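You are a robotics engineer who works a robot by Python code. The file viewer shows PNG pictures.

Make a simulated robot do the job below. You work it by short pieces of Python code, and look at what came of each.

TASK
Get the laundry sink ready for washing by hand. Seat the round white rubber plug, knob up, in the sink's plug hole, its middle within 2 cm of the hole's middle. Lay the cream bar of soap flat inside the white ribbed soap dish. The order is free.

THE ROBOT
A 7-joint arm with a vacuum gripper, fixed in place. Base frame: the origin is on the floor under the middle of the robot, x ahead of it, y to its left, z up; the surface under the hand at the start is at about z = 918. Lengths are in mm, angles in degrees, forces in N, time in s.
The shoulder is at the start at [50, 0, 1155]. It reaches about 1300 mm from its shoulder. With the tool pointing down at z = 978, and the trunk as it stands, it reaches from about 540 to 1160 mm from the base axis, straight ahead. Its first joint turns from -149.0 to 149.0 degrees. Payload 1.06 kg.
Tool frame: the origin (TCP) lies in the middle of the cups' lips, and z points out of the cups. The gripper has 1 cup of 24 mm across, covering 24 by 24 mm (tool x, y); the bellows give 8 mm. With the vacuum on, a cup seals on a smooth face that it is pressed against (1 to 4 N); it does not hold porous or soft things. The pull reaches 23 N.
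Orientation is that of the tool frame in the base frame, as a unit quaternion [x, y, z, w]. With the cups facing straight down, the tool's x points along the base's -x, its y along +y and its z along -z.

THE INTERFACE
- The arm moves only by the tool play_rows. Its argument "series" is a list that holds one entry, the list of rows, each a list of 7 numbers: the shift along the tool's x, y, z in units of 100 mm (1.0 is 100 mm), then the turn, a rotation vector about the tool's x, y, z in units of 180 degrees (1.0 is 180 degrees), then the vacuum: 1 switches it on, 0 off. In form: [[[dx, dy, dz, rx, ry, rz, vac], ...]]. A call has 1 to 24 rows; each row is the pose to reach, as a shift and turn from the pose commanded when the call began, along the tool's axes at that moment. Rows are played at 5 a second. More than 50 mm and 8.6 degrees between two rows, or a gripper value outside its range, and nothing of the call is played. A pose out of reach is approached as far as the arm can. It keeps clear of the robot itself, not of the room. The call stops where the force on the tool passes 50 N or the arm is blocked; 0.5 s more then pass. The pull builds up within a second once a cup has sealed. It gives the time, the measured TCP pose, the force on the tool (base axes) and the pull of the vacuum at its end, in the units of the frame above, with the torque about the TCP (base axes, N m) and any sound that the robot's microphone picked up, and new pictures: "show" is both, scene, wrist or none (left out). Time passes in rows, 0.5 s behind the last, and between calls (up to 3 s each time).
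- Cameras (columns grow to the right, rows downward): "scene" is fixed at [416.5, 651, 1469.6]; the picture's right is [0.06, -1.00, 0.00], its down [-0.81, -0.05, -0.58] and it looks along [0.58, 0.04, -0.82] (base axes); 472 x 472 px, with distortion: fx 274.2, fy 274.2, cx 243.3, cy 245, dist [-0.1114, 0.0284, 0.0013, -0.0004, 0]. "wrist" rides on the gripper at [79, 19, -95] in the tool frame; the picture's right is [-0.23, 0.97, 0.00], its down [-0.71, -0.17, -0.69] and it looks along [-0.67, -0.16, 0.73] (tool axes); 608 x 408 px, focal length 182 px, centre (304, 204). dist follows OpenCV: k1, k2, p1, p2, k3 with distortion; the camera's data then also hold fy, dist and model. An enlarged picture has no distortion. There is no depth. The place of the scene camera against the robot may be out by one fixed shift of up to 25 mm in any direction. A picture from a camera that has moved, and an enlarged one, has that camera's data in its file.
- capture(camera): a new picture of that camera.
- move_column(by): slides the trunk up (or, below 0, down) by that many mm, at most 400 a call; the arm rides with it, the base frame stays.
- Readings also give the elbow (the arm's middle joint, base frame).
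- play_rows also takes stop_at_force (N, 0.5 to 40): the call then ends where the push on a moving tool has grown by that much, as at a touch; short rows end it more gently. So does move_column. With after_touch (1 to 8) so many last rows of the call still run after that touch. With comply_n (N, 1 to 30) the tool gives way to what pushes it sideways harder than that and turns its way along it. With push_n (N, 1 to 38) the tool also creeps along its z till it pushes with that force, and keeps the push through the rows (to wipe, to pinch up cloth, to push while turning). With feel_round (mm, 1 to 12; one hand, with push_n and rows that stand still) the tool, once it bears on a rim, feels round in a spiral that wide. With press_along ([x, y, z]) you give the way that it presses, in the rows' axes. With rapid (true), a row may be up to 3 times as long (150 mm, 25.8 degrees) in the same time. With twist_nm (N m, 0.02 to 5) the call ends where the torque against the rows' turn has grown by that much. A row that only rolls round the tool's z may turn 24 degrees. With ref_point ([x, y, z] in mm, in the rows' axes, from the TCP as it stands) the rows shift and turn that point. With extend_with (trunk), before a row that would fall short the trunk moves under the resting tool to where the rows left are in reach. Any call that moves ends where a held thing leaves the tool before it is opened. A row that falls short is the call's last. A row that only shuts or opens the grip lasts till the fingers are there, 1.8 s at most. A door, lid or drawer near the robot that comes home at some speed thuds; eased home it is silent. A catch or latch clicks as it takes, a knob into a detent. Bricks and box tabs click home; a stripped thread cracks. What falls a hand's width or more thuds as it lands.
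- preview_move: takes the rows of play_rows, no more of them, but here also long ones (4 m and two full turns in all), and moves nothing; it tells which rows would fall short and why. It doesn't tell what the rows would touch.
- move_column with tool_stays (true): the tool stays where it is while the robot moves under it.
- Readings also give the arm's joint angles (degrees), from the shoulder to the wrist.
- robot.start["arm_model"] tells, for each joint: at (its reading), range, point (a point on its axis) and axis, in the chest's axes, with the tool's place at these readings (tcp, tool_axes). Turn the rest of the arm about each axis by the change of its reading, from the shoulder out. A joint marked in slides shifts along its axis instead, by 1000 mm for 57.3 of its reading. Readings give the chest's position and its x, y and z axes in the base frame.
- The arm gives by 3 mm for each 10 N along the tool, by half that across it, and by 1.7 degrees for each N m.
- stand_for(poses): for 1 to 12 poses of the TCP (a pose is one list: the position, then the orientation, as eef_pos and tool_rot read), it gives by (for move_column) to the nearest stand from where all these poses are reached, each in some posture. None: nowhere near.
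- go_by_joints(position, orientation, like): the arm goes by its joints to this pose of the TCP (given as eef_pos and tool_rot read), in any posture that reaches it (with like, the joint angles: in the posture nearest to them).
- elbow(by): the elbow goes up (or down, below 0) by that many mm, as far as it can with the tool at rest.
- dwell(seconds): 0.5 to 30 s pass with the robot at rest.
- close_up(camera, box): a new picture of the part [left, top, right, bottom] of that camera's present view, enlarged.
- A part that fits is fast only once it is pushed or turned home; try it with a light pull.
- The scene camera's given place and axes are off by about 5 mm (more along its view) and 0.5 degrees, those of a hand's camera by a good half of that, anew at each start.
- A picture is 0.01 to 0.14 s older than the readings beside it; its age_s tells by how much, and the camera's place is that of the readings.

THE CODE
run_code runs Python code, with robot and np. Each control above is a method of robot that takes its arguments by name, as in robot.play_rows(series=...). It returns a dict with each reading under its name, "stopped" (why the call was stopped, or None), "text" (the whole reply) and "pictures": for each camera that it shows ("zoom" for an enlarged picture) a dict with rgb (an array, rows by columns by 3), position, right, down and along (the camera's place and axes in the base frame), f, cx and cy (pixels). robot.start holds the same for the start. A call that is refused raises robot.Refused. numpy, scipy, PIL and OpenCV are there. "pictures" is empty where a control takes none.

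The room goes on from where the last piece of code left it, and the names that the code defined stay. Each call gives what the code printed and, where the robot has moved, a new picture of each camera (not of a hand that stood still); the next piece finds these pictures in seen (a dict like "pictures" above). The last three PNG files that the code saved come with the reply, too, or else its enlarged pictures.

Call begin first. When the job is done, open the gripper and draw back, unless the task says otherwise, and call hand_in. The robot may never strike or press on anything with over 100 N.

Request:
begin()

```text
The code runs in /workdir/runs/start0.
t: 0.0
eef_pos: [480.8, 515.9, 1117.5]
tool_rot: [0.0, 1.0, 0.0, 0.001]
wrist_force: [0.9, -0.7, -1.2]
moment: [0.0, 0.02, -0.01]
pull: 0.0
joint angles: [-50.0, 103.1, 5.4, 6.6, 0.0, -103.1, 50.0]
elbow: [419.4, 442.2, 1287.1]
trunk travel left (down, up): [-650.0, 60.0]
chest position: [0.3, 0.7, 1154.8]
chest axes: [[1.0, 0.0004, 0.0], [-0.0004, 1.0, -0.0001], [0.0, 0.0001, 1.0]]
at 0 s; pictures: scene, wrist
```

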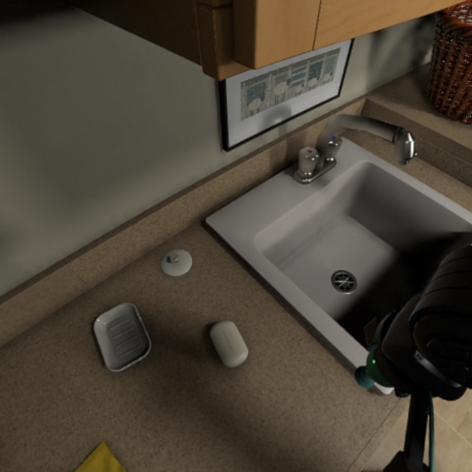

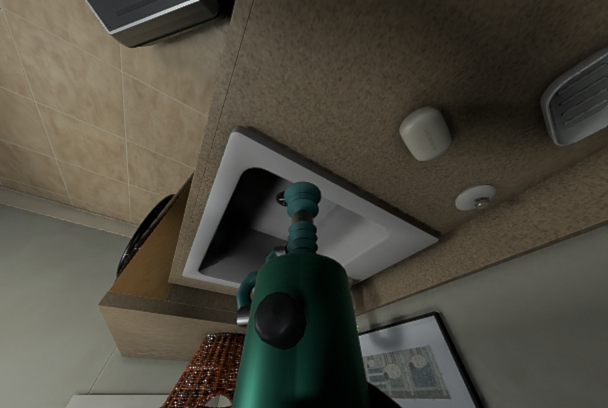

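```python
import numpy as np, cv2
from PIL import Image
print({k:v for k,v in robot.start.items() if k not in('pictures','text')})
for c,p in robot.start['pictures'].items():
    print(c,{k:v for k,v in p.items() if k!='rgb'})
Z={}
for n,b in dict(plug=[150,235,205,290],soap=[195,310,265,380],dish=[80,295,165,380],drain=[315,255,370,310]).items():
    r=robot.close_up(camera='scene',box=b); Z[n]=r['pictures']['zoom']; print(n,{k:v for k,v in Z[n].items() if k!='rgb'},Z[n]['rgb'].shape)
Image.fromarray(np.vstack([np.hstack([Z['plug']['rgb'],Z['soap']['rgb']]),np.hstack([Z['dish']['rgb'],Z['drain']['rgb']])])).save('z.png')
```

```text
{'stopped': None, 't': 0.0, 'eef_pos': [480.8, 515.9, 1117.5], 'tool_rot': [0.0, 1.0, 0.0, 0.001], 'wrist_force': [0.9, -0.7, -1.2], 'moment': [0.0, 0.02, -0.01], 'pull': 0.0, 'joint angles': [-50.0, 103.1, 5.4, 6.6, 0.0, -103.1, 50.0], 'elbow': [419.4, 442.2, 1287.1], 'trunk travel left (down, up)': [-650.0, 60.0], 'chest position': [0.3, 0.7, 1154.8], 'chest axes': [[1.0, 0.0004, 0.0], [-0.0004, 1.0, -0.0001], [0.0, 0.0001, 1.0]], 'arm_model': {'at': [-50.03, 103.12, 5.42, 6.64, 0.0, -103.12, 50.0], 'range': [[-147.0, 147.0], [38.0, 138.0], [0.0, 18.0], [0.0, 18.0], [-164.0, 164.0], [-115.0, 115.0], [-172.0, 172.0]], 'point': [[50.0, -0.1, -129.9], [50.0, -0.2, 0.1], [334.5, 339.1, 103.3], [419.5, 440.5, 134.1], [419.5, 440.5, 134.1], [482.0, 515.1, 156.8], [482.0, 515.1, 91.8]], 'axis': [[0.0, 0.0001, -1.0], [0.7663, -0.6424, -0.0001], [0.6257, 0.7463, 0.227], [0.6257, 0.7463, 0.227], [0.6257, 0.7463, 0.227], [0.7663, -0.6424, -0.0001], [0.0, 0.0001, -1.0]], 'slides': [False, False, True, True, False, False, False], 'tcp': [482.0, 515.1, -36.2], 'tool_axes': [[-1.0, -0.0004, 0.0], [-0.0004, 1.0, 0.0001], [0.0, 0.0001, -1.0]]}}
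scene {'position': array([ 416.5,  651. , 1469.6]), 'right': array([ 0.0631, -0.998 ,  0.    ]), 'down': array([-0.8145, -0.0515, -0.5779]), 'along': array([ 0.5768,  0.0364, -0.8161]), 'f': 274.2, 'cx': 243.3, 'cy': 245.0, 'fy': 274.2, 'dist': array([-0.1114,  0.0284,  0.0013, -0.0004,  0.    ]), 'model': 'radial', 'age_s': 0.03}
wrist {'position': array([ 403.2,  535.1, 1213.4]), 'right': array([2.352e-01, 9.719e-01, 1.000e-04]), 'down': array([ 0.7076, -0.1713,  0.6856]), 'along': array([ 0.6664, -0.1612, -0.7281]), 'f': 181.6, 'cx': 304.0, 'cy': 204.0, 'age_s': 0.024}
plug {'position': array([ 416.5,  651. , 1469.6]), 'right': array([ 0.0631, -0.998 ,  0.    ]), 'down': array([-0.8145, -0.0515, -0.5779]), 'along': array([ 0.5768,  0.0364, -0.8161]), 'f': 2299.5, 'cx': 793.9, 'cy': 87.4, 'age_s': 0.03} (472, 472, 3)
soap {'position': array([ 416.5,  651. , 1469.6]), 'right': array([ 0.0631, -0.998 ,  0.    ]), 'down': array([-0.8145, -0.0515, -0.5779]), 'along': array([ 0.5768,  0.0364, -0.8161]), 'f': 1760.5, 'cx': 323.7, 'cy': -419.8, 'age_s': 0.03} (472, 472, 3)
dish {'position': array([ 416.5,  651. , 1469.6]), 'right': array([ 0.0631, -0.998 ,  0.    ]), 'down': array([-0.8145, -0.0515, -0.5779]), 'along': array([ 0.5768,  0.0364, -0.8161]), 'f': 1369.7, 'cx': 867.7, 'cy': -248.5, 'age_s': 0.03} (472, 472, 3)
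drain {'position': array([ 416.5,  651. , 1469.6]), 'right': array([ 0.0631, -0.998 ,  0.    ]), 'down': array([-0.8145, -0.0515, -0.5779]), 'along': array([ 0.5768,  0.0364, -0.8161]), 'f': 2221.8, 'cx': -586.0, 'cy': -75.6, 'age_s': 0.03} (472, 472, 3)
at 0 s; pictures: z.png
```

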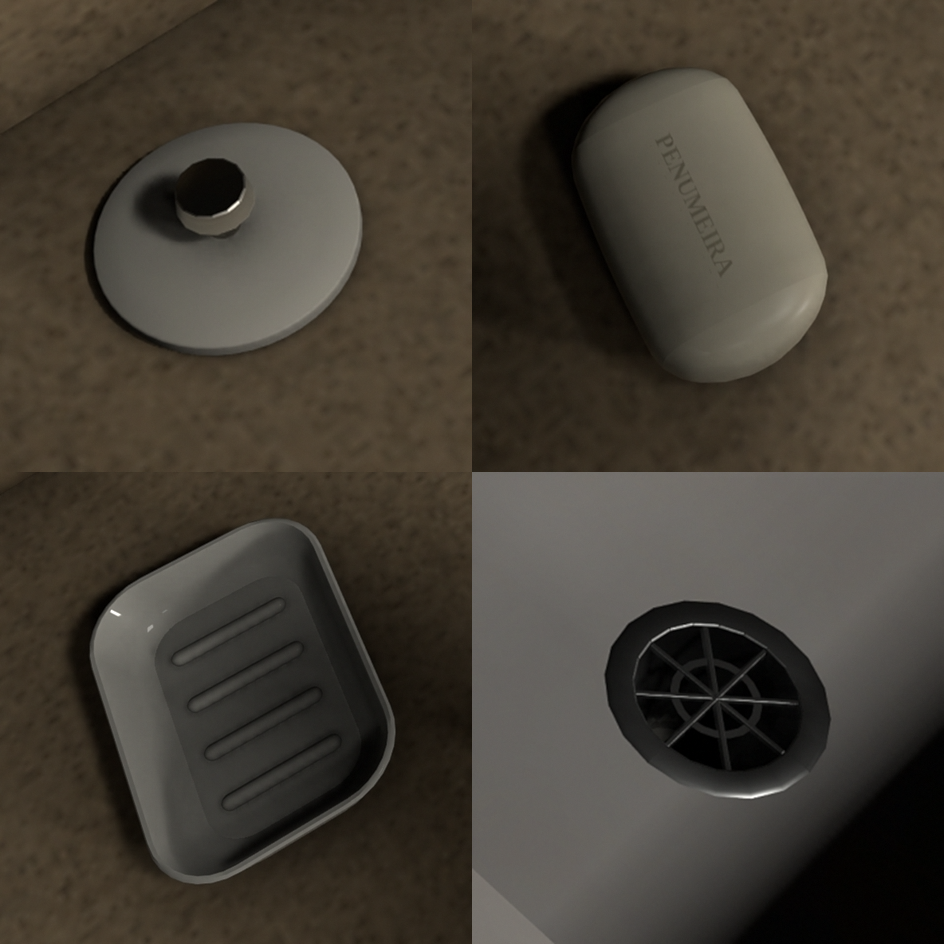

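```python
from scipy.spatial.transform import Rotation as Rot
def ray(p,u,v):
    if 'dist' in p and p.get('dist') is not None:
        K=np.array([[p['f'],0,p['cx']],[0,p.get('fy',p['f']),p['cy']],[0,0,1]])
        x,y=cv2.undistortPoints(np.array([[[u,v]]],float),K,np.array(p['dist']))[0,0]
    else: x,y=(u-p['cx'])/p['f'],(v-p['cy'])/p['f']
    d=np.array(p['along'])+x*np.array(p['right'])+y*np.array(p['down']); return np.array(p['position'],float),d/np.linalg.norm(d)
def onz(p,u,v,z):
    o,d=ray(p,u,v); return o+d*(z-o[2])/d[2]
def proj(p,X):
    X=np.atleast_2d(X)-p['position']; z=X@p['along']
    return np.c_[p['cx']+p['f']*(X@p['right'])/z,p['cy']+p['f']*(X@p['down'])/z]
def tri(rs):
    A=sum(np.eye(3)-np.outer(d,d) for o,d in rs); b=sum((np.eye(3)-np.outer(d,d))@o for o,d in rs)
    X=np.linalg.solve(A,b); return X,[np.linalg.norm(np.cross(X-o,d)) for o,d in rs]
np.set_printoptions(precision=1,suppress=True)
print('plug',onz(Z['plug'],228,236,923),onz(Z['plug'],95,255,923),onz(Z['plug'],362,215,923))
print('soap',onz(Z['soap'],223,205,945))
print('dish',onz(Z['dish'],250,235,922))
for z in (800,760,720): print('drain',onz(Z['drain'],245,227,z))
W={}
for n,b in dict(plug=[445,170,510,225],soap=[385,95,465,170],dish=[520,45,608,155],drain=[255,165,345,245]).items():
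    r=robot.close_up(camera='wrist',box=b); W[n]=r['pictures']['zoom']; print(n,W[n]['rgb'].shape)
def mosaic(ims,name,cols=2):
    h=max(i.shape[0] for i in ims); w=max(i.shape[1] for i in ims)
    rows=(len(ims)+cols-1)//cols
    M=np.zeros((h*rows,w*cols,3),np.uint8)
    for k,i in enumerate(ims): M[(k//cols)*h:(k//cols)*h+i.shape[0],(k%cols)*w:(k%cols)*w+i.shape[1]]=i
    Image.fromarray(M).save(name); print(name,'cell',w,h)
mosaic([W[n]['rgb'] for n in W],'w.png')
```

```text
plug [742.3 829.5 923. ] [733.8 865.  923. ] [751.5 793.4 923. ]
soap [562.5 689.6 945. ]
dish [556.5 902.4 922. ]
drain [782.8 393.7 800. ]
drain [804.7 378.3 760. ]
drain [826.5 362.9 720. ]
plug (408, 608, 3)
soap (408, 608, 3)
dish (408, 608, 3)
drain (408, 608, 3)
w.png cell 608 408
at 0 s; pictures: w.png
```

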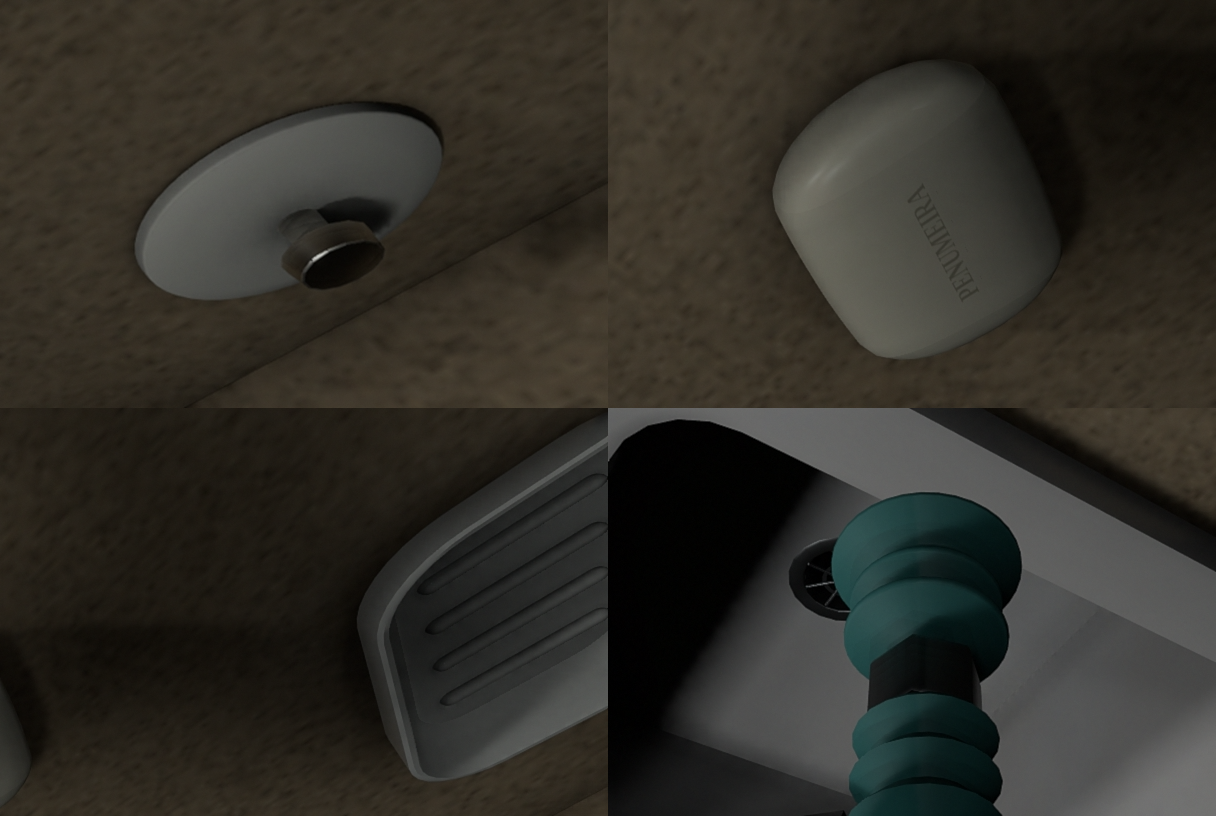

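```python
print('knob',tri([ray(Z['plug'],213,186),ray(W['plug'],337,266)]))
print('soapP',tri([ray(Z['soap'],192,140),ray(W['soap'],361,295)]))
print('soapA',tri([ray(Z['soap'],253,272),ray(W['soap'],309,191)]))
print('drain',tri([ray(Z['drain'],245,227),ray(W['drain'],220,173)]))
print('rib near right',tri([ray(Z['dish'],337,268),ray(W['dish'],423,180)]))
S=robot.start['pictures']['scene']
for n,(u,v) in dict(sinkBL=(205,220),sinkFL=(388,393),wall0=(0,335),wall1=(200,222),yel=(103,442)).items(): print(n,onz(S,u,v,920))
Image.fromarray(cv2.resize((255*(S['rgb']/255.)**0.6).astype(np.uint8),None,fx=2,fy=2,interpolation=cv2.INTER_CUBIC)).save('s.png')
Wr=robot.start['pictures']['wrist']
Image.fromarray(cv2.resize((255*(Wr['rgb']/255.)**0.6).astype(np.uint8),None,fx=2,fy=2,interpolation=cv2.INTER_CUBIC)).save('w.png')
```

```text
knob (array([744.9, 831.4, 942.2]), [np.float64(1.5852047377397815), np.float64(1.5852047377397516)])
soapP (array([577.6, 700.3, 952.9]), [np.float64(0.7632225116652387), np.float64(0.7632225116654371)])
soapA (array([541.5, 679. , 954.6]), [np.float64(0.5155658813970377), np.float64(0.515565881396981)])
drain (array([855. , 342.1, 668.5]), [np.float64(0.9159061396024826), np.float64(0.9159061396026229)])
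rib near right (array([545.8, 863.8, 924.6]), [np.float64(0.013125660897570722), np.float64(0.01312566089744156)])
sinkBL [879.2 781.3 920. ]
sinkFL [486.4 386.1 920. ]
wall0 [ 537.3 1180.5  920. ]
wall1 [871.6 793.4 920. ]
yel [377.4 889.3 920. ]
at 0 s; pictures: s.png, w.png
```

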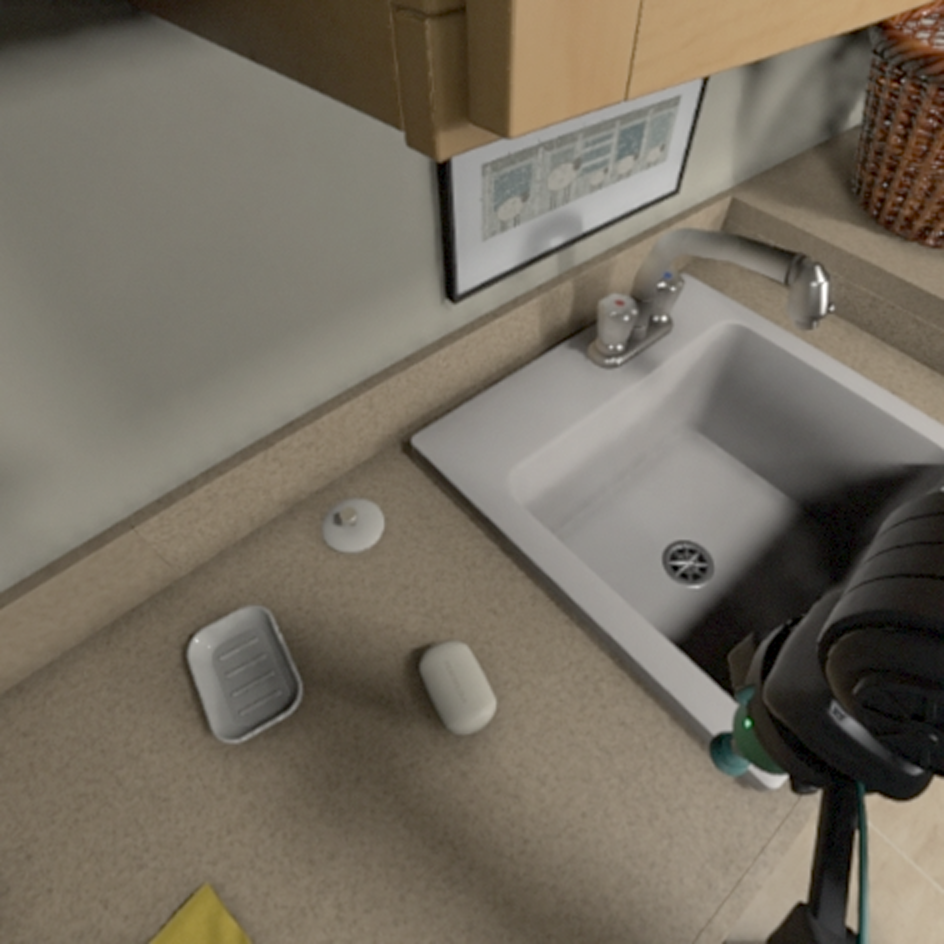

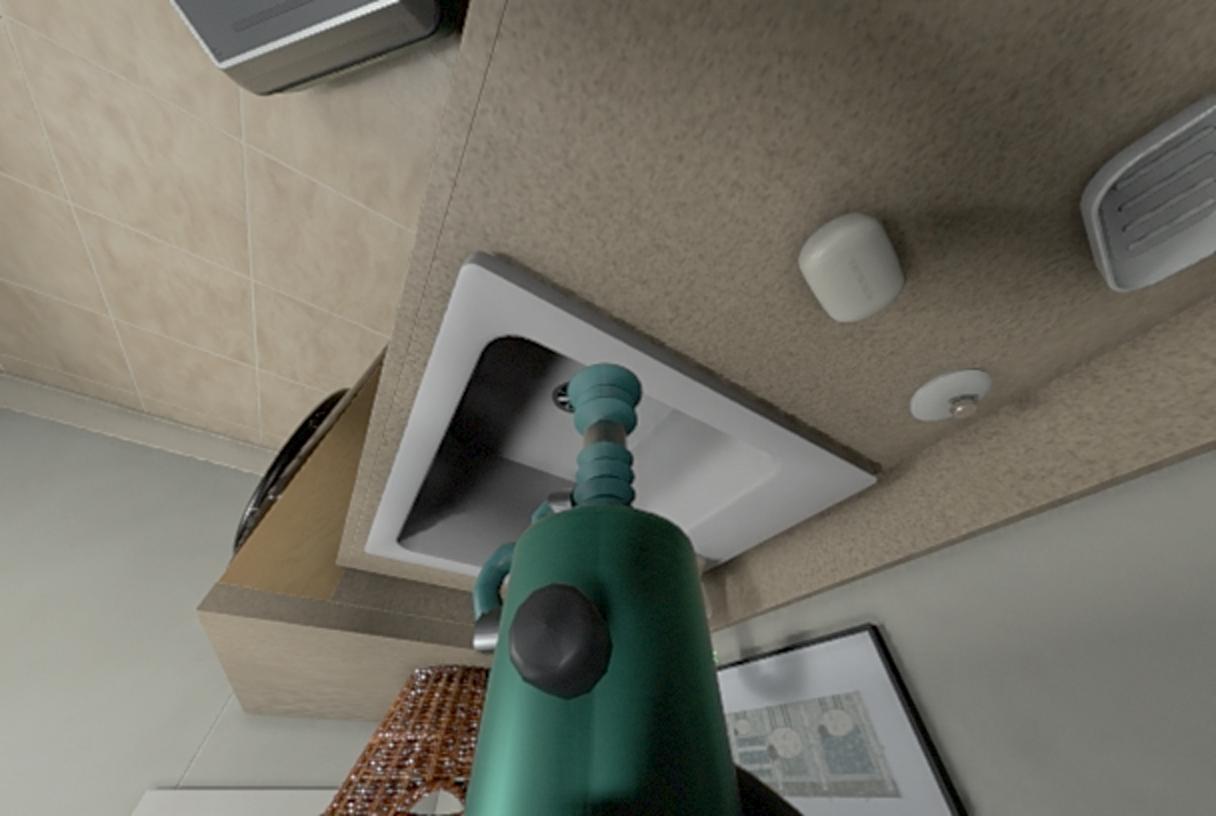

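```python
st={'pos':np.array(robot.start['eef_pos']),'R':Rot.from_quat(robot.start['tool_rot']),'vac':0,'last':robot.start}
def Rdown(yaw):  # yaw 0: tool x along base -x
    return Rot.from_euler('z',yaw,degrees=True)*Rot.from_quat([0,1,0,0])
def upd(r):
    st['last']=r; st['pos']=np.array(r['eef_pos']); st['R']=Rot.from_quat(r['tool_rot'])
def rep(r):
    print({k:r.get(k) for k in('stopped','t','eef_pos','tool_rot','wrist_force','moment','pull','joint angles','chest position')}, [l for l in r['text'].split('\n') if 'sound' in l or 'short' in l or 'heard' in l])
def rows_to(pos,R=None,step=25,astep=6,vac=None,ease=False):
    R=st['R'] if R is None else R; vac=st['vac'] if vac is None else vac
    d=st['R'].inv().apply(np.array(pos,float)-st['pos']); rv=(st['R'].inv()*R).as_rotvec(degrees=True)
    n=int(max(1,np.ceil(np.linalg.norm(d)/step),np.ceil(np.linalg.norm(rv)/astep)))
    fs=[(i+1)/n for i in range(n)]
    return [[*map(float,d*f/100),*map(float,rv*f/180),vac] for f in fs]
def move(pos,R=None,step=25,astep=6,vac=None,quiet=False,**kw):
    R=st['R'] if R is None else R
    if vac is not None: st['vac']=vac
    while True:
        rows=rows_to(pos,R,step,astep)
        r=robot.play_rows(series=[rows[:24]],**kw); upd(r)
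        if r['stopped'] or len(rows)<=24: break
    if not quiet: rep(r)
    return r
def gam(im,g=0.65): return (255*(im/255.)**g).astype(np.uint8)
def zoom(cam,X,half=35,p=None):
    p=robot.capture(camera=cam)['pictures'][cam] if p is None else p
    u,v=proj(p,np.array(X,float))[0]
    H,Wd=p['rgb'].shape[:2]; hw=half*Wd/H
    u=np.clip(u,hw,Wd-hw); v=np.clip(v,half,H-half)
    return robot.close_up(camera=cam,box=[int(u-hw),int(v-half),int(u+hw),int(v+half)])['pictures']['zoom']
r=move([560,690,1070],Rdown(45))
print(r['text'])
```

```text
{'stopped': None, 't': 2.1, 'eef_pos': [561.8, 689.6, 1071.0], 'tool_rot': [-0.384, 0.923, 0.0, -0.002], 'wrist_force': [-0.3, 0.6, -0.3], 'moment': [0.01, -0.02, -0.02], 'pull': 0.0, 'joint angles': [-53.4, 97.2, 10.5, 11.6, 0.0, -97.4, 8.2], 'chest position': [0.2, 0.6, 1154.8]} []
t: 2.1
eef_pos: [561.8, 689.6, 1071.0]
tool_rot: [-0.384, 0.923, 0.0, -0.002]
wrist_force: [-0.3, 0.6, -0.3]
moment: [0.01, -0.02, -0.02]
pull: 0.0
joint angles: [-53.4, 97.2, 10.5, 11.6, 0.0, -97.4, 8.2]
elbow: [502.5, 609.3, 1251.8]
joints allow a turn about the tool's z of: [160.0, -180.0]
trunk travel left (down, up): [-650.0, 60.0]
chest position: [0.2, 0.6, 1154.8]
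chest axes: [[1.0, 0.0, 0.0001], [0.0, 1.0, -0.0001], [-0.0001, 0.0001, 1.0]]
at 2 s; pictures: scene, wrist
```

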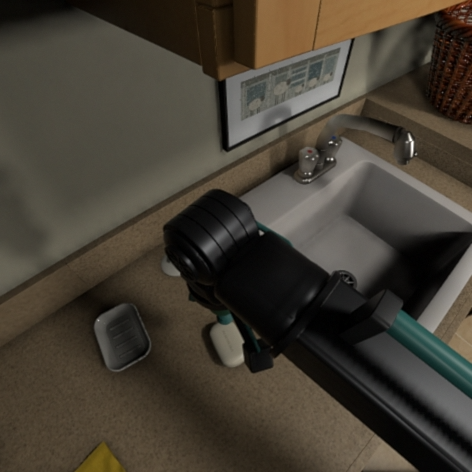

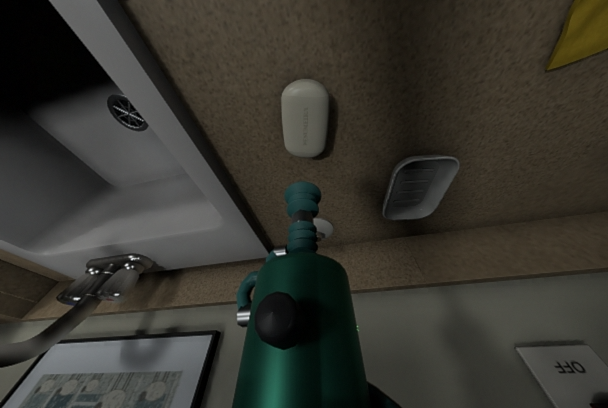

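```python
W2={}
p=seen['wrist']; P2=p; S2=seen['scene']
for n,b in dict(soap=[255,72,355,165],dish=[370,145,475,228],drain=[95,85,165,140],tap=[0,240,170,380]).items():
    r=robot.close_up(camera='wrist',box=b); W2[n]=r['pictures']['zoom']
mosaic([gam(W2[n]['rgb']) for n in W2],'w.png')
```

```text
w.png cell 608 408
at 2 s; pictures: w.png
```

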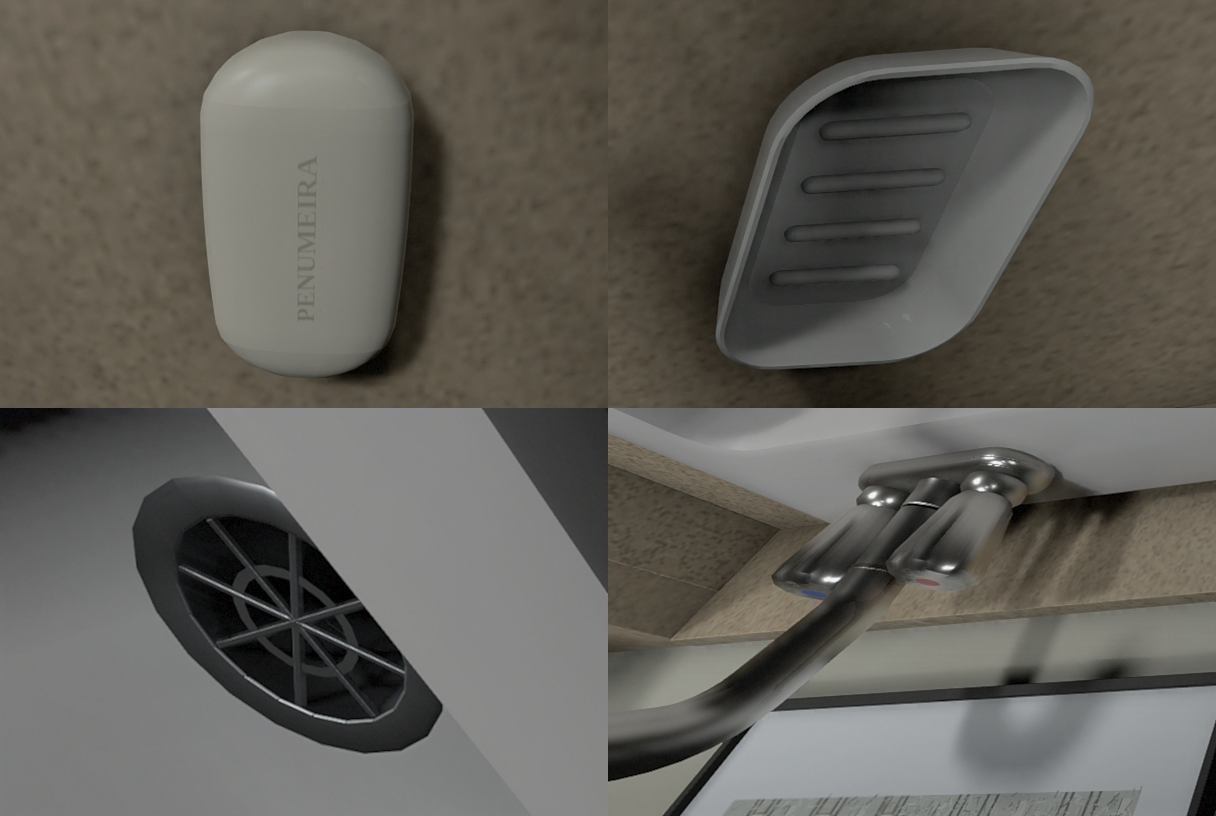

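```python
sP=[ray(Z['soap'],192,140),ray(W['soap'],361,295),ray(W2['soap'],305,318)]
sA=[ray(Z['soap'],253,272),ray(W['soap'],309,191),ray(W2['soap'],308,160)]
for n,s in (('P',sP),('A',sA),('drain',[ray(Z['drain'],245,227),ray(W['drain'],220,173),ray(W2['drain'],295,212)])):
    print(n,tri(s),tri(s[1:]))
ribsS=[((226,333),(337,268)),((210,281),(318,221)),((192,234),(300,176)),((177,188),(282,131))]
ribsW=[((967-608,121),(824-608,131)),((941-608,176),(805-608,186)),((917-608,227),(788-608,234)),((897-608,272),(773-608,278))]
pts=[]
for a,b in zip(ribsS,ribsW):
    for i in (0,1):
        t=tri([ray(Z['dish'],*a[i]),ray(W2['dish'],*b[i])]); print(t); pts.append(t[0])
pts=np.array(pts); print(pts.mean(0))
d=(pts[6]+pts[7]-pts[0]-pts[1]); print('dish yaw',np.degrees(np.arctan2(d[1],d[0])))
d=(pts[0::2]-pts[1::2]).mean(0); print('dish yaw',np.degrees(np.arctan2(d[1],d[0]))-90)
for uv in [(201,106),(412,106),(222,350),(391,350),(306,31),(306,377)]: print(uv,onz(W2['soap'],*uv,938))
print(onz(W2['soap'],305,318,953),onz(W2['soap'],308,160,953))
```

```text
P (array([577.1, 700.4, 953. ]), [np.float64(1.2395043029810957), np.float64(0.30154302855792064), np.float64(0.9501818396519307)]) (array([576.2, 700.4, 953.5]), [np.float64(0.30728321992964513), np.float64(0.3072832199298612)])
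A (array([541.5, 679.3, 954.4]), [np.float64(0.7784825742612945), np.float64(0.3115805899562835), np.float64(0.5682534973448528)]) (array([541.6, 679.9, 953.5]), [np.float64(0.1149961183286793), np.float64(0.11499611832864076)])
drain (array([858.6, 340.2, 662. ]), [np.float64(0.46989001177629564), np.float64(1.8824064880148665), np.float64(1.4315726645626854)]) (array([860.5, 339. , 659.9]), [np.float64(1.6260724909241782), np.float64(1.6260724909241961)])
(array([519.5, 899.2, 922.6]), [np.float64(0.8078952412575463), np.float64(0.8078952412574637)])
(array([545.7, 864.8, 921.6]), [np.float64(0.7792288543539949), np.float64(0.7792288543541313)])
(array([537. , 911.4, 923.1]), [np.float64(1.2516864453796557), np.float64(1.2516864453797054)])
(array([562.9, 877.4, 921.8]), [np.float64(0.6221865156424756), np.float64(0.6221865156424157)])
(array([554.4, 924.9, 922.3]), [np.float64(0.9583645636249442), np.float64(0.9583645636248566)])
(array([580.1, 890.2, 921.2]), [np.float64(0.7041454850875108), np.float64(0.7041454850873666)])
(array([571.2, 936.7, 923.2]), [np.float64(1.2085844731399553), np.float64(1.208584473140211)])
(array([597.7, 903.6, 920.3]), [np.float64(1.0920438435345652), np.float64(1.0920438435347097)])
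[558.6 901.  922. ]
dish yaw 36.330115315219544
dish yaw 37.45959954265841
(201, 106) [548.5 653.  938. ]
(412, 106) [520.9 697.9 938. ]
(222, 350) [604.  688.2 938. ]
(391, 350) [576.9 732.2 938. ]
(306, 31) [521.5 667.1 938. ]
(306, 377) [598.3 714.9 938. ]
[576.1 700.7 953. ] [541.6 680.1 953. ]
at 2 s; pictures: none, as the robot has not moved
```

```python
r=move([560,691,975],Rdown(45))
r=move([560,691,968],Rdown(45))
z1=robot.close_up(camera='wrist',box=[200,90,410,260])['pictures']['zoom']
im=gam(z1['rgb']).copy()
for X in ([st['pos'][0],st['pos'][1],953],st['pos']):
    u,v=proj(z1,np.array(X))[0]; cv2.drawMarker(im,(int(u),int(v)),(255,0,0),cv2.MARKER_CROSS,12,1)
Image.fromarray(im).save('w.png')
```

```text
{'stopped': None, 't': 3.4, 'eef_pos': [562.8, 691.2, 972.2], 'tool_rot': [-0.382, 0.924, -0.001, -0.001], 'wrist_force': [-0.3, -0.1, 0.6], 'moment': [0.03, 0.01, -0.01], 'pull': 0.0, 'joint angles': [-53.5, 90.7, 10.3, 11.5, 0.0, -90.9, 8.5], 'chest position': [0.2, 0.6, 1154.8]} []
{'stopped': None, 't': 4.1, 'eef_pos': [558.2, 692.1, 969.6], 'tool_rot': [-0.383, 0.924, 0.001, 0.001], 'wrist_force': [0.3, -0.4, 0.1], 'moment': [-0.02, -0.01, -0.02], 'pull': 0.1, 'joint angles': [-53.7, 90.5, 10.2, 11.4, 0.0, -90.3, 8.7], 'chest position': [0.3, 0.6, 1154.8]} []
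at 4 s; pictures: scene, wrist, w.png
```

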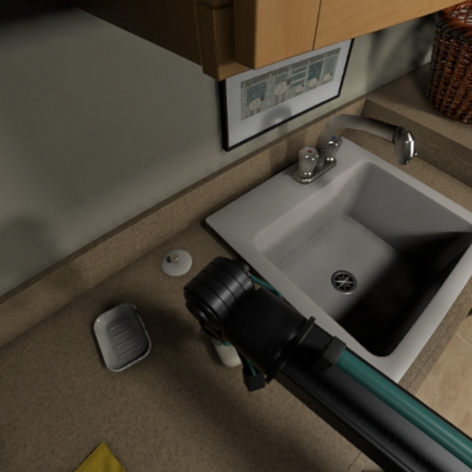

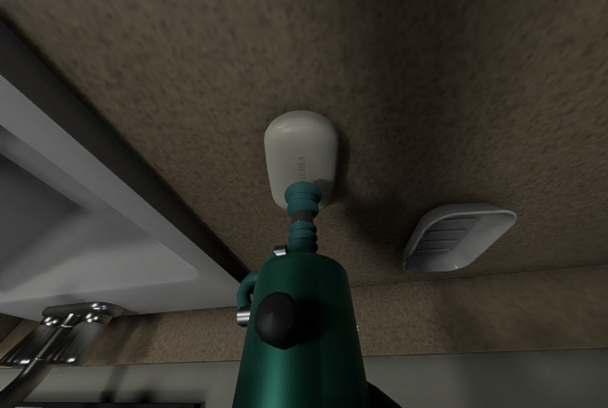

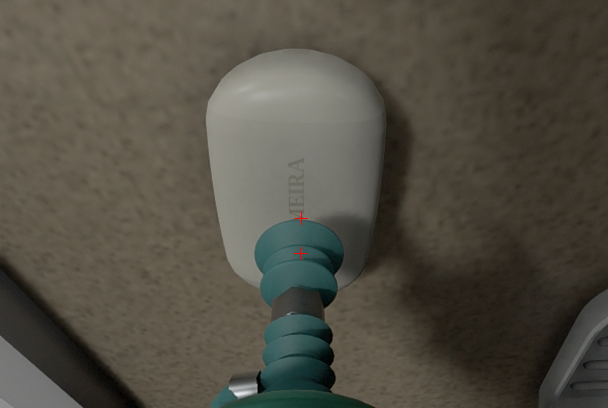

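```python
def settle(s=0.5,quiet=False):
    r=robot.dwell(seconds=s); upd(r)
    if not quiet: rep(r)
    return r
settle()
r=move([560,691,962],Rdown(45),step=5); settle()
r=move([560,691,944],Rdown(45),step=2,stop_at_force=2.5,vac=1); settle(1.0)
```

```text
{'stopped': None, 't': 4.6, 'eef_pos': [558.3, 691.8, 969.7], 'tool_rot': [-0.383, 0.924, 0.001, 0.001], 'wrist_force': [0.0, -0.2, -0.4], 'moment': [-0.02, -0.02, 0.02], 'pull': 0.1, 'joint angles': [-53.7, 90.6, 10.2, 11.4, 0.0, -90.4, 8.6], 'chest position': [0.3, 0.7, 1154.8]} []
{'stopped': None, 't': 5.4, 'eef_pos': [557.5, 690.6, 964.1], 'tool_rot': [-0.383, 0.924, 0.001, 0.001], 'wrist_force': [0.3, -1.3, -0.3], 'moment': [-0.01, -0.01, -0.01], 'pull': 0.0, 'joint angles': [-53.6, 90.1, 10.2, 11.3, 0.0, -89.8, 8.6], 'chest position': [0.3, 0.7, 1154.8]} []
{'stopped': None, 't': 5.9, 'eef_pos': [557.4, 690.5, 964.1], 'tool_rot': [-0.383, 0.924, 0.001, 0.001], 'wrist_force': [0.4, -0.9, 0.1], 'moment': [0.0, 0.01, 0.03], 'pull': 0.0, 'joint angles': [-53.6, 90.1, 10.2, 11.3, 0.0, -89.9, 8.6], 'chest position': [0.3, 0.7, 1154.8]} []
{'stopped': "stopped in row 10: the force on the tool changed by as much as was asked; the commanded pose now lies on the row's line, as far along as the tool got", 't': 8.4, 'eef_pos': [558.9, 690.3, 948.7], 'tool_rot': [-0.383, 0.924, 0.001, 0.001], 'wrist_force': [0.0, -0.4, 0.7], 'moment': [0.0, 0.04, -0.02], 'pull': 23.1, 'joint angles': [-53.5, 89.0, 10.2, 11.4, 0.0, -88.9, 8.6], 'chest position': [0.2, 0.5, 1154.8]} []
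{'stopped': None, 't': 9.4, 'eef_pos': [558.8, 690.3, 948.6], 'tool_rot': [-0.383, 0.924, 0.001, 0.001], 'wrist_force': [-0.3, -0.1, 0.8], 'moment': [-0.02, 0.04, 0.01], 'pull': 22.7, 'joint angles': [-53.5, 89.0, 10.2, 11.4, 0.0, -88.9, 8.6], 'chest position': [0.2, 0.6, 1154.8]} []
at 9 s; pictures: scene, wrist
```

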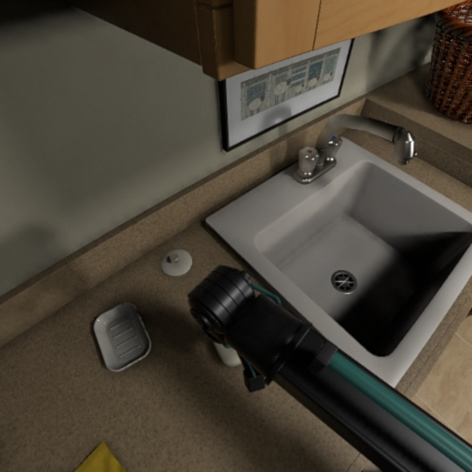

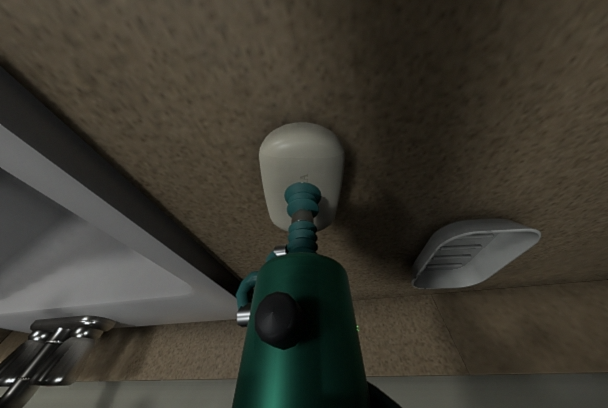

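```python
r=move([559,690.5,975],Rdown(45),step=8)
r=move([559,690.5,1020],Rdown(45),step=15); settle()
assert st['last']['pull']>15
r=move([557.5,900,1020],Rdown(50.3),step=20); settle()
z1=robot.close_up(camera='wrist',box=[200,90,410,260])['pictures']['zoom']
z2=robot.close_up(camera='scene',box=[50,260,200,410])['pictures']['zoom']
mosaic([gam(z1['rgb']),gam(z2['rgb'])],'w.png')
```

```text
{'stopped': None, 't': 10.5, 'eef_pos': [560.8, 689.9, 974.1], 'tool_rot': [-0.382, 0.924, -0.003, 0.001], 'wrist_force': [0.1, -0.1, -0.6], 'moment': [0.02, -0.04, -0.02], 'pull': 23.1, 'joint angles': [-53.5, 90.8, 10.3, 11.4, -0.3, -91.0, 8.6], 'chest position': [0.3, 0.7, 1154.8]} []
{'stopped': None, 't': 11.8, 'eef_pos': [558.6, 690.3, 1019.7], 'tool_rot': [-0.382, 0.924, 0.002, -0.004], 'wrist_force': [0.5, 0.1, -1.1], 'moment': [0.0, -0.04, -0.04], 'pull': 23.1, 'joint angles': [-53.6, 93.9, 10.4, 11.5, 0.3, -94.0, 8.7], 'chest position': [0.3, 0.7, 1154.8]} []
{'stopped': None, 't': 12.3, 'eef_pos': [558.2, 690.0, 1019.3], 'tool_rot': [-0.382, 0.924, 0.002, -0.004], 'wrist_force': [0.7, -0.4, -0.4], 'moment': [0.0, -0.03, -0.02], 'pull': 22.7, 'joint angles': [-53.6, 93.9, 10.4, 11.4, 0.3, -94.0, 8.7], 'chest position': [0.3, 0.7, 1154.8]} []
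{'stopped': None, 't': 14.9, 'eef_pos': [558.6, 901.5, 1019.9], 'tool_rot': [-0.425, 0.905, -0.001, 0.002], 'wrist_force': [0.9, -0.5, -1.4], 'moment': [0.02, 0.01, -0.04], 'pull': 23.1, 'joint angles': [-60.6, 93.2, 15.4, 16.4, -0.2, -93.1, 10.2], 'chest position': [0.3, 0.7, 1154.8]} []
{'stopped': None, 't': 15.4, 'eef_pos': [558.8, 901.6, 1020.2], 'tool_rot': [-0.425, 0.905, -0.001, 0.003], 'wrist_force': [-0.3, 0.2, -1.9], 'moment': [-0.01, -0.03, -0.02], 'pull': 23.0, 'joint angles': [-60.6, 93.2, 15.4, 16.4, -0.2, -93.1, 10.2], 'chest position': [0.3, 0.7, 1154.8]} []
w.png cell 608 472
at 15 s; pictures: scene, wrist, w.png
```

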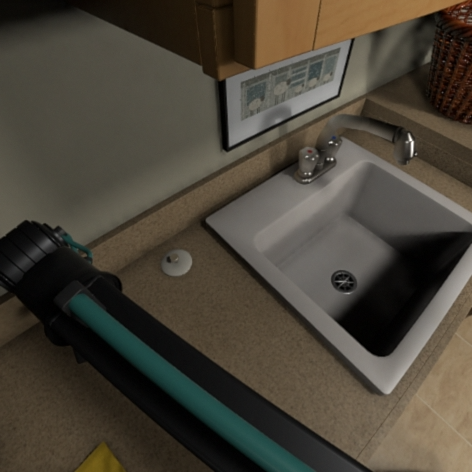

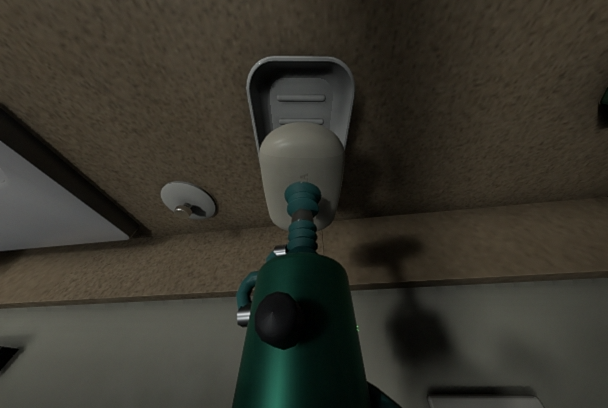

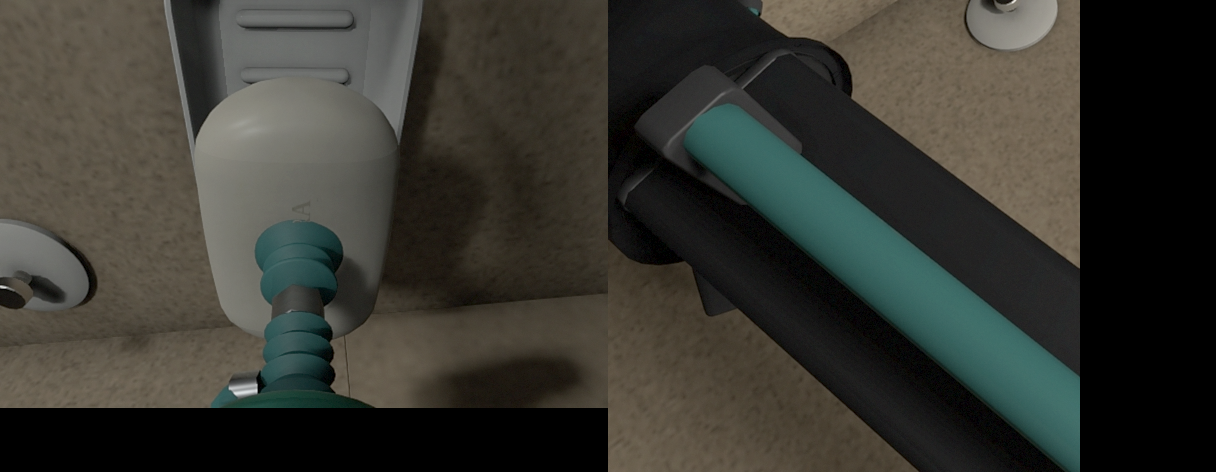

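```python
for uv in [(240,19),(352,19),(243,75),(348,75)]: print(onz(z1,*uv,923))
W3={'plug':robot.close_up(camera='wrist',box=[150,172,230,226])['pictures']['zoom']}
r=move([558,900.5,985],Rdown(50.3),step=10); settle()
z1=robot.close_up(camera='wrist',box=[180,70,430,260])['pictures']['zoom']
mosaic([gam(z1['rgb']),gam(W3['plug']['rgb'])],'w.png')
```

```text
[543.9 860.1 923. ]
[518.  894.8 923. ]
[561.1 872.  923. ]
[534.7 907.3 923. ]
{'stopped': None, 't': 16.5, 'eef_pos': [558.3, 899.6, 985.7], 'tool_rot': [-0.426, 0.905, 0.001, -0.002], 'wrist_force': [0.7, -0.2, -0.7], 'moment': [-0.01, -0.04, -0.01], 'pull': 22.6, 'joint angles': [-60.5, 91.3, 15.3, 16.4, 0.2, -91.4, 10.2], 'chest position': [0.3, 0.7, 1154.8]} []
{'stopped': None, 't': 17.0, 'eef_pos': [558.1, 899.7, 985.6], 'tool_rot': [-0.425, 0.905, 0.001, -0.002], 'wrist_force': [0.5, 0.1, -1.6], 'moment': [0.01, -0.02, -0.02], 'pull': 22.8, 'joint angles': [-60.5, 91.3, 15.4, 16.4, 0.2, -91.4, 10.2], 'chest position': [0.3, 0.7, 1154.8]} []
w.png cell 608 408
at 17 s; pictures: scene, wrist, w.png
```

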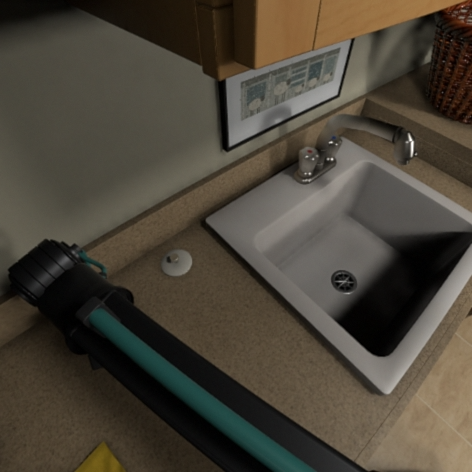

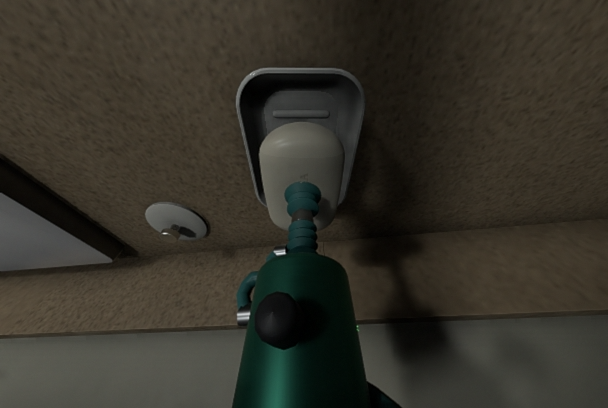

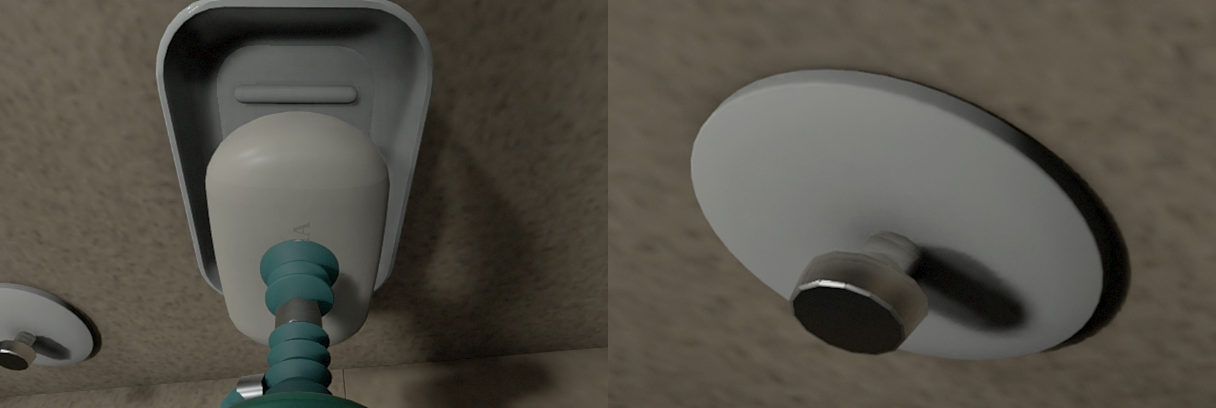

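```python
print(onz(z1,238,94,923),onz(z1,354,94,923))
r=move([557.5,898.5,968],Rdown(50.3),step=5); settle()
r=move([557.5,898.5,946],Rdown(50.3),step=2,stop_at_force=2.5); settle(1.0)
z1=robot.close_up(camera='wrist',box=[180,70,430,260])['pictures']['zoom']
mosaic([gam(z1['rgb'])],'w.png',1)
```

```text
[544.8 860.  923. ] [518.6 895.1 923. ]
{'stopped': None, 't': 18.2, 'eef_pos': [558.3, 899.7, 967.7], 'tool_rot': [-0.425, 0.905, -0.001, 0.002], 'wrist_force': [-0.3, 0.2, -0.5], 'moment': [-0.02, -0.01, -0.03], 'pull': 23.2, 'joint angles': [-60.6, 90.3, 15.3, 16.3, -0.3, -90.2, 10.3], 'chest position': [0.3, 0.7, 1154.8]} []
{'stopped': None, 't': 18.7, 'eef_pos': [558.2, 899.7, 967.3], 'tool_rot': [-0.425, 0.905, -0.001, 0.002], 'wrist_force': [-0.2, -0.6, -0.8], 'moment': [-0.01, 0.03, 0.02], 'pull': 22.7, 'joint angles': [-60.6, 90.3, 15.3, 16.3, -0.3, -90.2, 10.3], 'chest position': [0.3, 0.7, 1154.8]} []
{'stopped': "stopped in row 8: the force on the tool changed by as much as was asked; the commanded pose now lies on the row's line, as far along as the tool got", 't': 20.8, 'eef_pos': [556.2, 899.1, 958.6], 'tool_rot': [-0.425, 0.905, -0.001, 0.002], 'wrist_force': [0.3, -0.4, -0.1], 'moment': [0.02, -0.01, -0.01], 'pull': 22.6, 'joint angles': [-60.6, 89.8, 15.3, 16.3, -0.3, -89.7, 10.3], 'chest position': [0.2, 0.6, 1154.8]} []
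{'stopped': None, 't': 21.8, 'eef_pos': [556.3, 899.2, 958.6], 'tool_rot': [-0.425, 0.905, -0.001, 0.002], 'wrist_force': [0.6, -0.3, -0.9], 'moment': [0.03, -0.01, -0.02], 'pull': 23.0, 'joint angles': [-60.6, 89.8, 15.3, 16.3, -0.3, -89.6, 10.3], 'chest position': [0.3, 0.7, 1154.8]} []
w.png cell 608 408
at 22 s; pictures: scene, wrist, w.png
```

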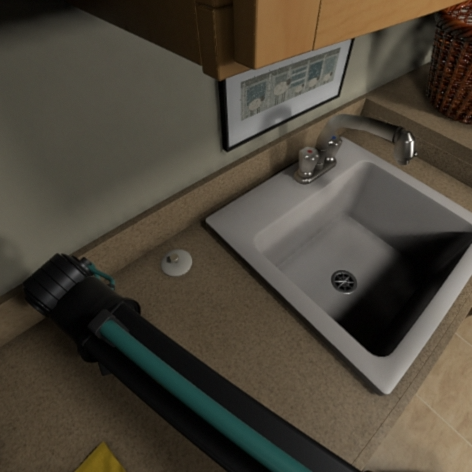

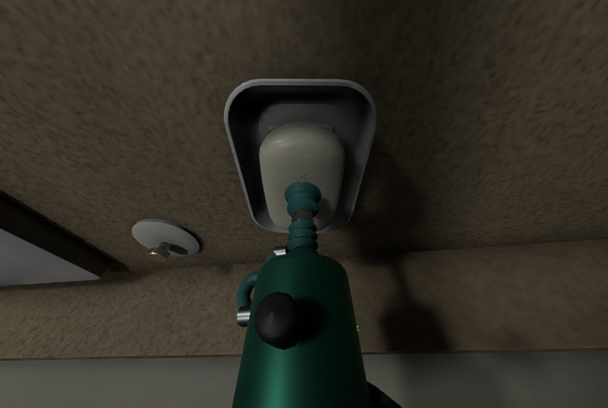

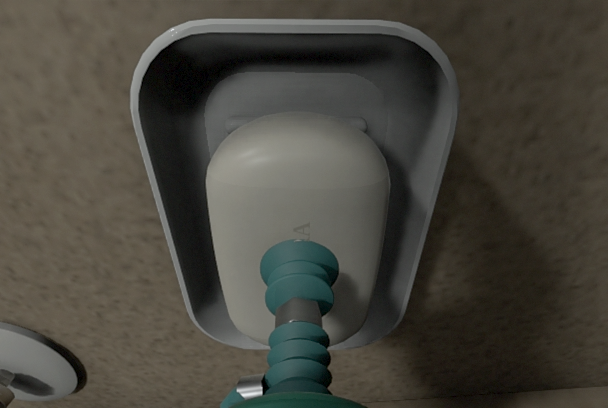

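```python
for i in range(4):
    r=robot.play_rows(series=[[[0,0,0.012,0,0,0,1]]]); upd(r)
    r=settle(1.0)
    if r['wrist_force'][2]>1.0: break
```

```text
{'stopped': None, 't': 23.1, 'eef_pos': [556.3, 899.2, 958.5], 'tool_rot': [-0.425, 0.905, -0.001, 0.001], 'wrist_force': [1.0, -0.8, -0.3], 'moment': [0.0, 0.0, -0.02], 'pull': 23.2, 'joint angles': [-60.6, 89.8, 15.3, 16.3, -0.3, -89.7, 10.3], 'chest position': [0.2, 0.6, 1154.8]} []
{'stopped': None, 't': 24.4, 'eef_pos': [556.2, 898.0, 957.0], 'tool_rot': [-0.425, 0.905, -0.001, 0.002], 'wrist_force': [0.0, 0.9, 2.4], 'moment': [0.0, -0.03, -0.07], 'pull': 22.6, 'joint angles': [-60.6, 89.7, 15.3, 16.3, -0.2, -89.6, 10.3], 'chest position': [0.1, 0.4, 1154.8]} []
at 24 s; pictures: scene, wrist
```

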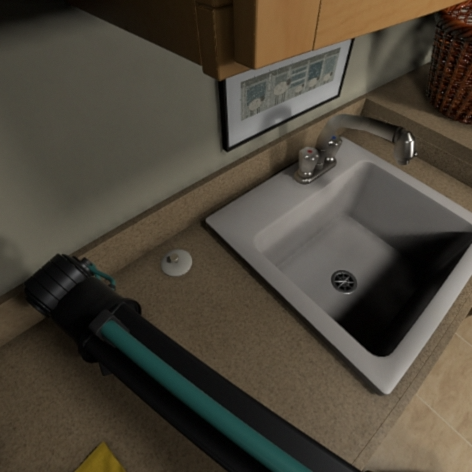

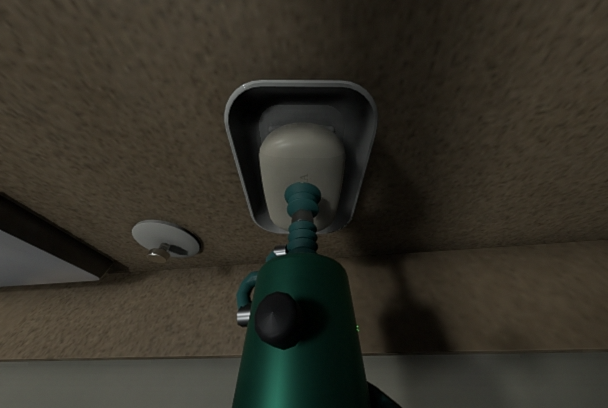

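```python
st['vac']=0
r=robot.play_rows(series=[[[0,0,0,0,0,0,0]]*4]); upd(r); rep(r)
p=st['pos'].copy()
r=move(p+[0,0,15],step=4)
r=move([p[0],p[1],1020],step=15); settle()
z1=robot.close_up(camera='wrist',box=[180,40,430,230])['pictures']['zoom']
r=move([700,790,1010],Rdown(45),step=20); settle()
W4={'plug':zoom('wrist',[745,831,928],35)}
mosaic([gam(z1['rgb']),gam(W4['plug']['rgb'])],'w.png')
```

```text
{'stopped': None, 't': 25.9, 'eef_pos': [556.0, 898.2, 956.9], 'tool_rot': [-0.425, 0.905, 0.0, 0.0], 'wrist_force': [0.2, 0.1, 1.1], 'moment': [0.0, 0.01, 0.01], 'pull': 0.1, 'joint angles': [-60.6, 89.7, 15.3, 16.3, 0.0, -89.7, 10.3], 'chest position': [0.2, 0.6, 1154.8]} []
{'stopped': None, 't': 27.0, 'eef_pos': [555.7, 898.3, 970.6], 'tool_rot': [-0.425, 0.905, 0.0, 0.0], 'wrist_force': [0.1, -0.6, 1.1], 'moment': [0.02, -0.02, -0.02], 'pull': 0.1, 'joint angles': [-60.6, 90.5, 15.3, 16.3, 0.0, -90.5, 10.3], 'chest position': [0.3, 0.7, 1154.8]} []
{'stopped': None, 't': 28.2, 'eef_pos': [555.4, 898.0, 1020.4], 'tool_rot': [-0.425, 0.905, 0.0, 0.0], 'wrist_force': [-0.9, -0.3, -0.2], 'moment': [-0.03, -0.01, -0.03], 'pull': 0.1, 'joint angles': [-60.6, 93.2, 15.3, 16.3, 0.0, -93.3, 10.3], 'chest position': [0.3, 0.8, 1154.8]} []
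{'stopped': None, 't': 28.7, 'eef_pos': [555.3, 897.9, 1020.3], 'tool_rot': [-0.425, 0.905, 0.0, 0.0], 'wrist_force': [-0.5, -0.7, -0.7], 'moment': [-0.01, 0.0, 0.02], 'pull': 0.1, 'joint angles': [-60.6, 93.2, 15.3, 16.3, 0.0, -93.3, 10.3], 'chest position': [0.3, 0.7, 1154.8]} []
{'stopped': None, 't': 31.2, 'eef_pos': [701.4, 789.5, 1009.1], 'tool_rot': [-0.383, 0.924, 0.002, -0.002], 'wrist_force': [0.0, -0.8, 1.1], 'moment': [0.0, -0.01, 0.01], 'pull': 0.1, 'joint angles': [-50.4, 92.7, 15.1, 16.1, 0.2, -92.8, 5.5], 'chest position': [0.3, 0.7, 1154.8]} []
{'stopped': None, 't': 31.7, 'eef_pos': [701.3, 789.6, 1009.1], 'tool_rot': [-0.383, 0.924, 0.002, -0.002], 'wrist_force': [0.0, -0.6, 0.1], 'moment': [0.04, -0.06, 0.0], 'pull': 0.1, 'joint angles': [-50.5, 92.7, 15.1, 16.1, 0.2, -92.8, 5.5], 'chest position': [0.3, 0.7, 1154.8]} []
w.png cell 608 408
at 32 s; pictures: scene, wrist, w.png
```

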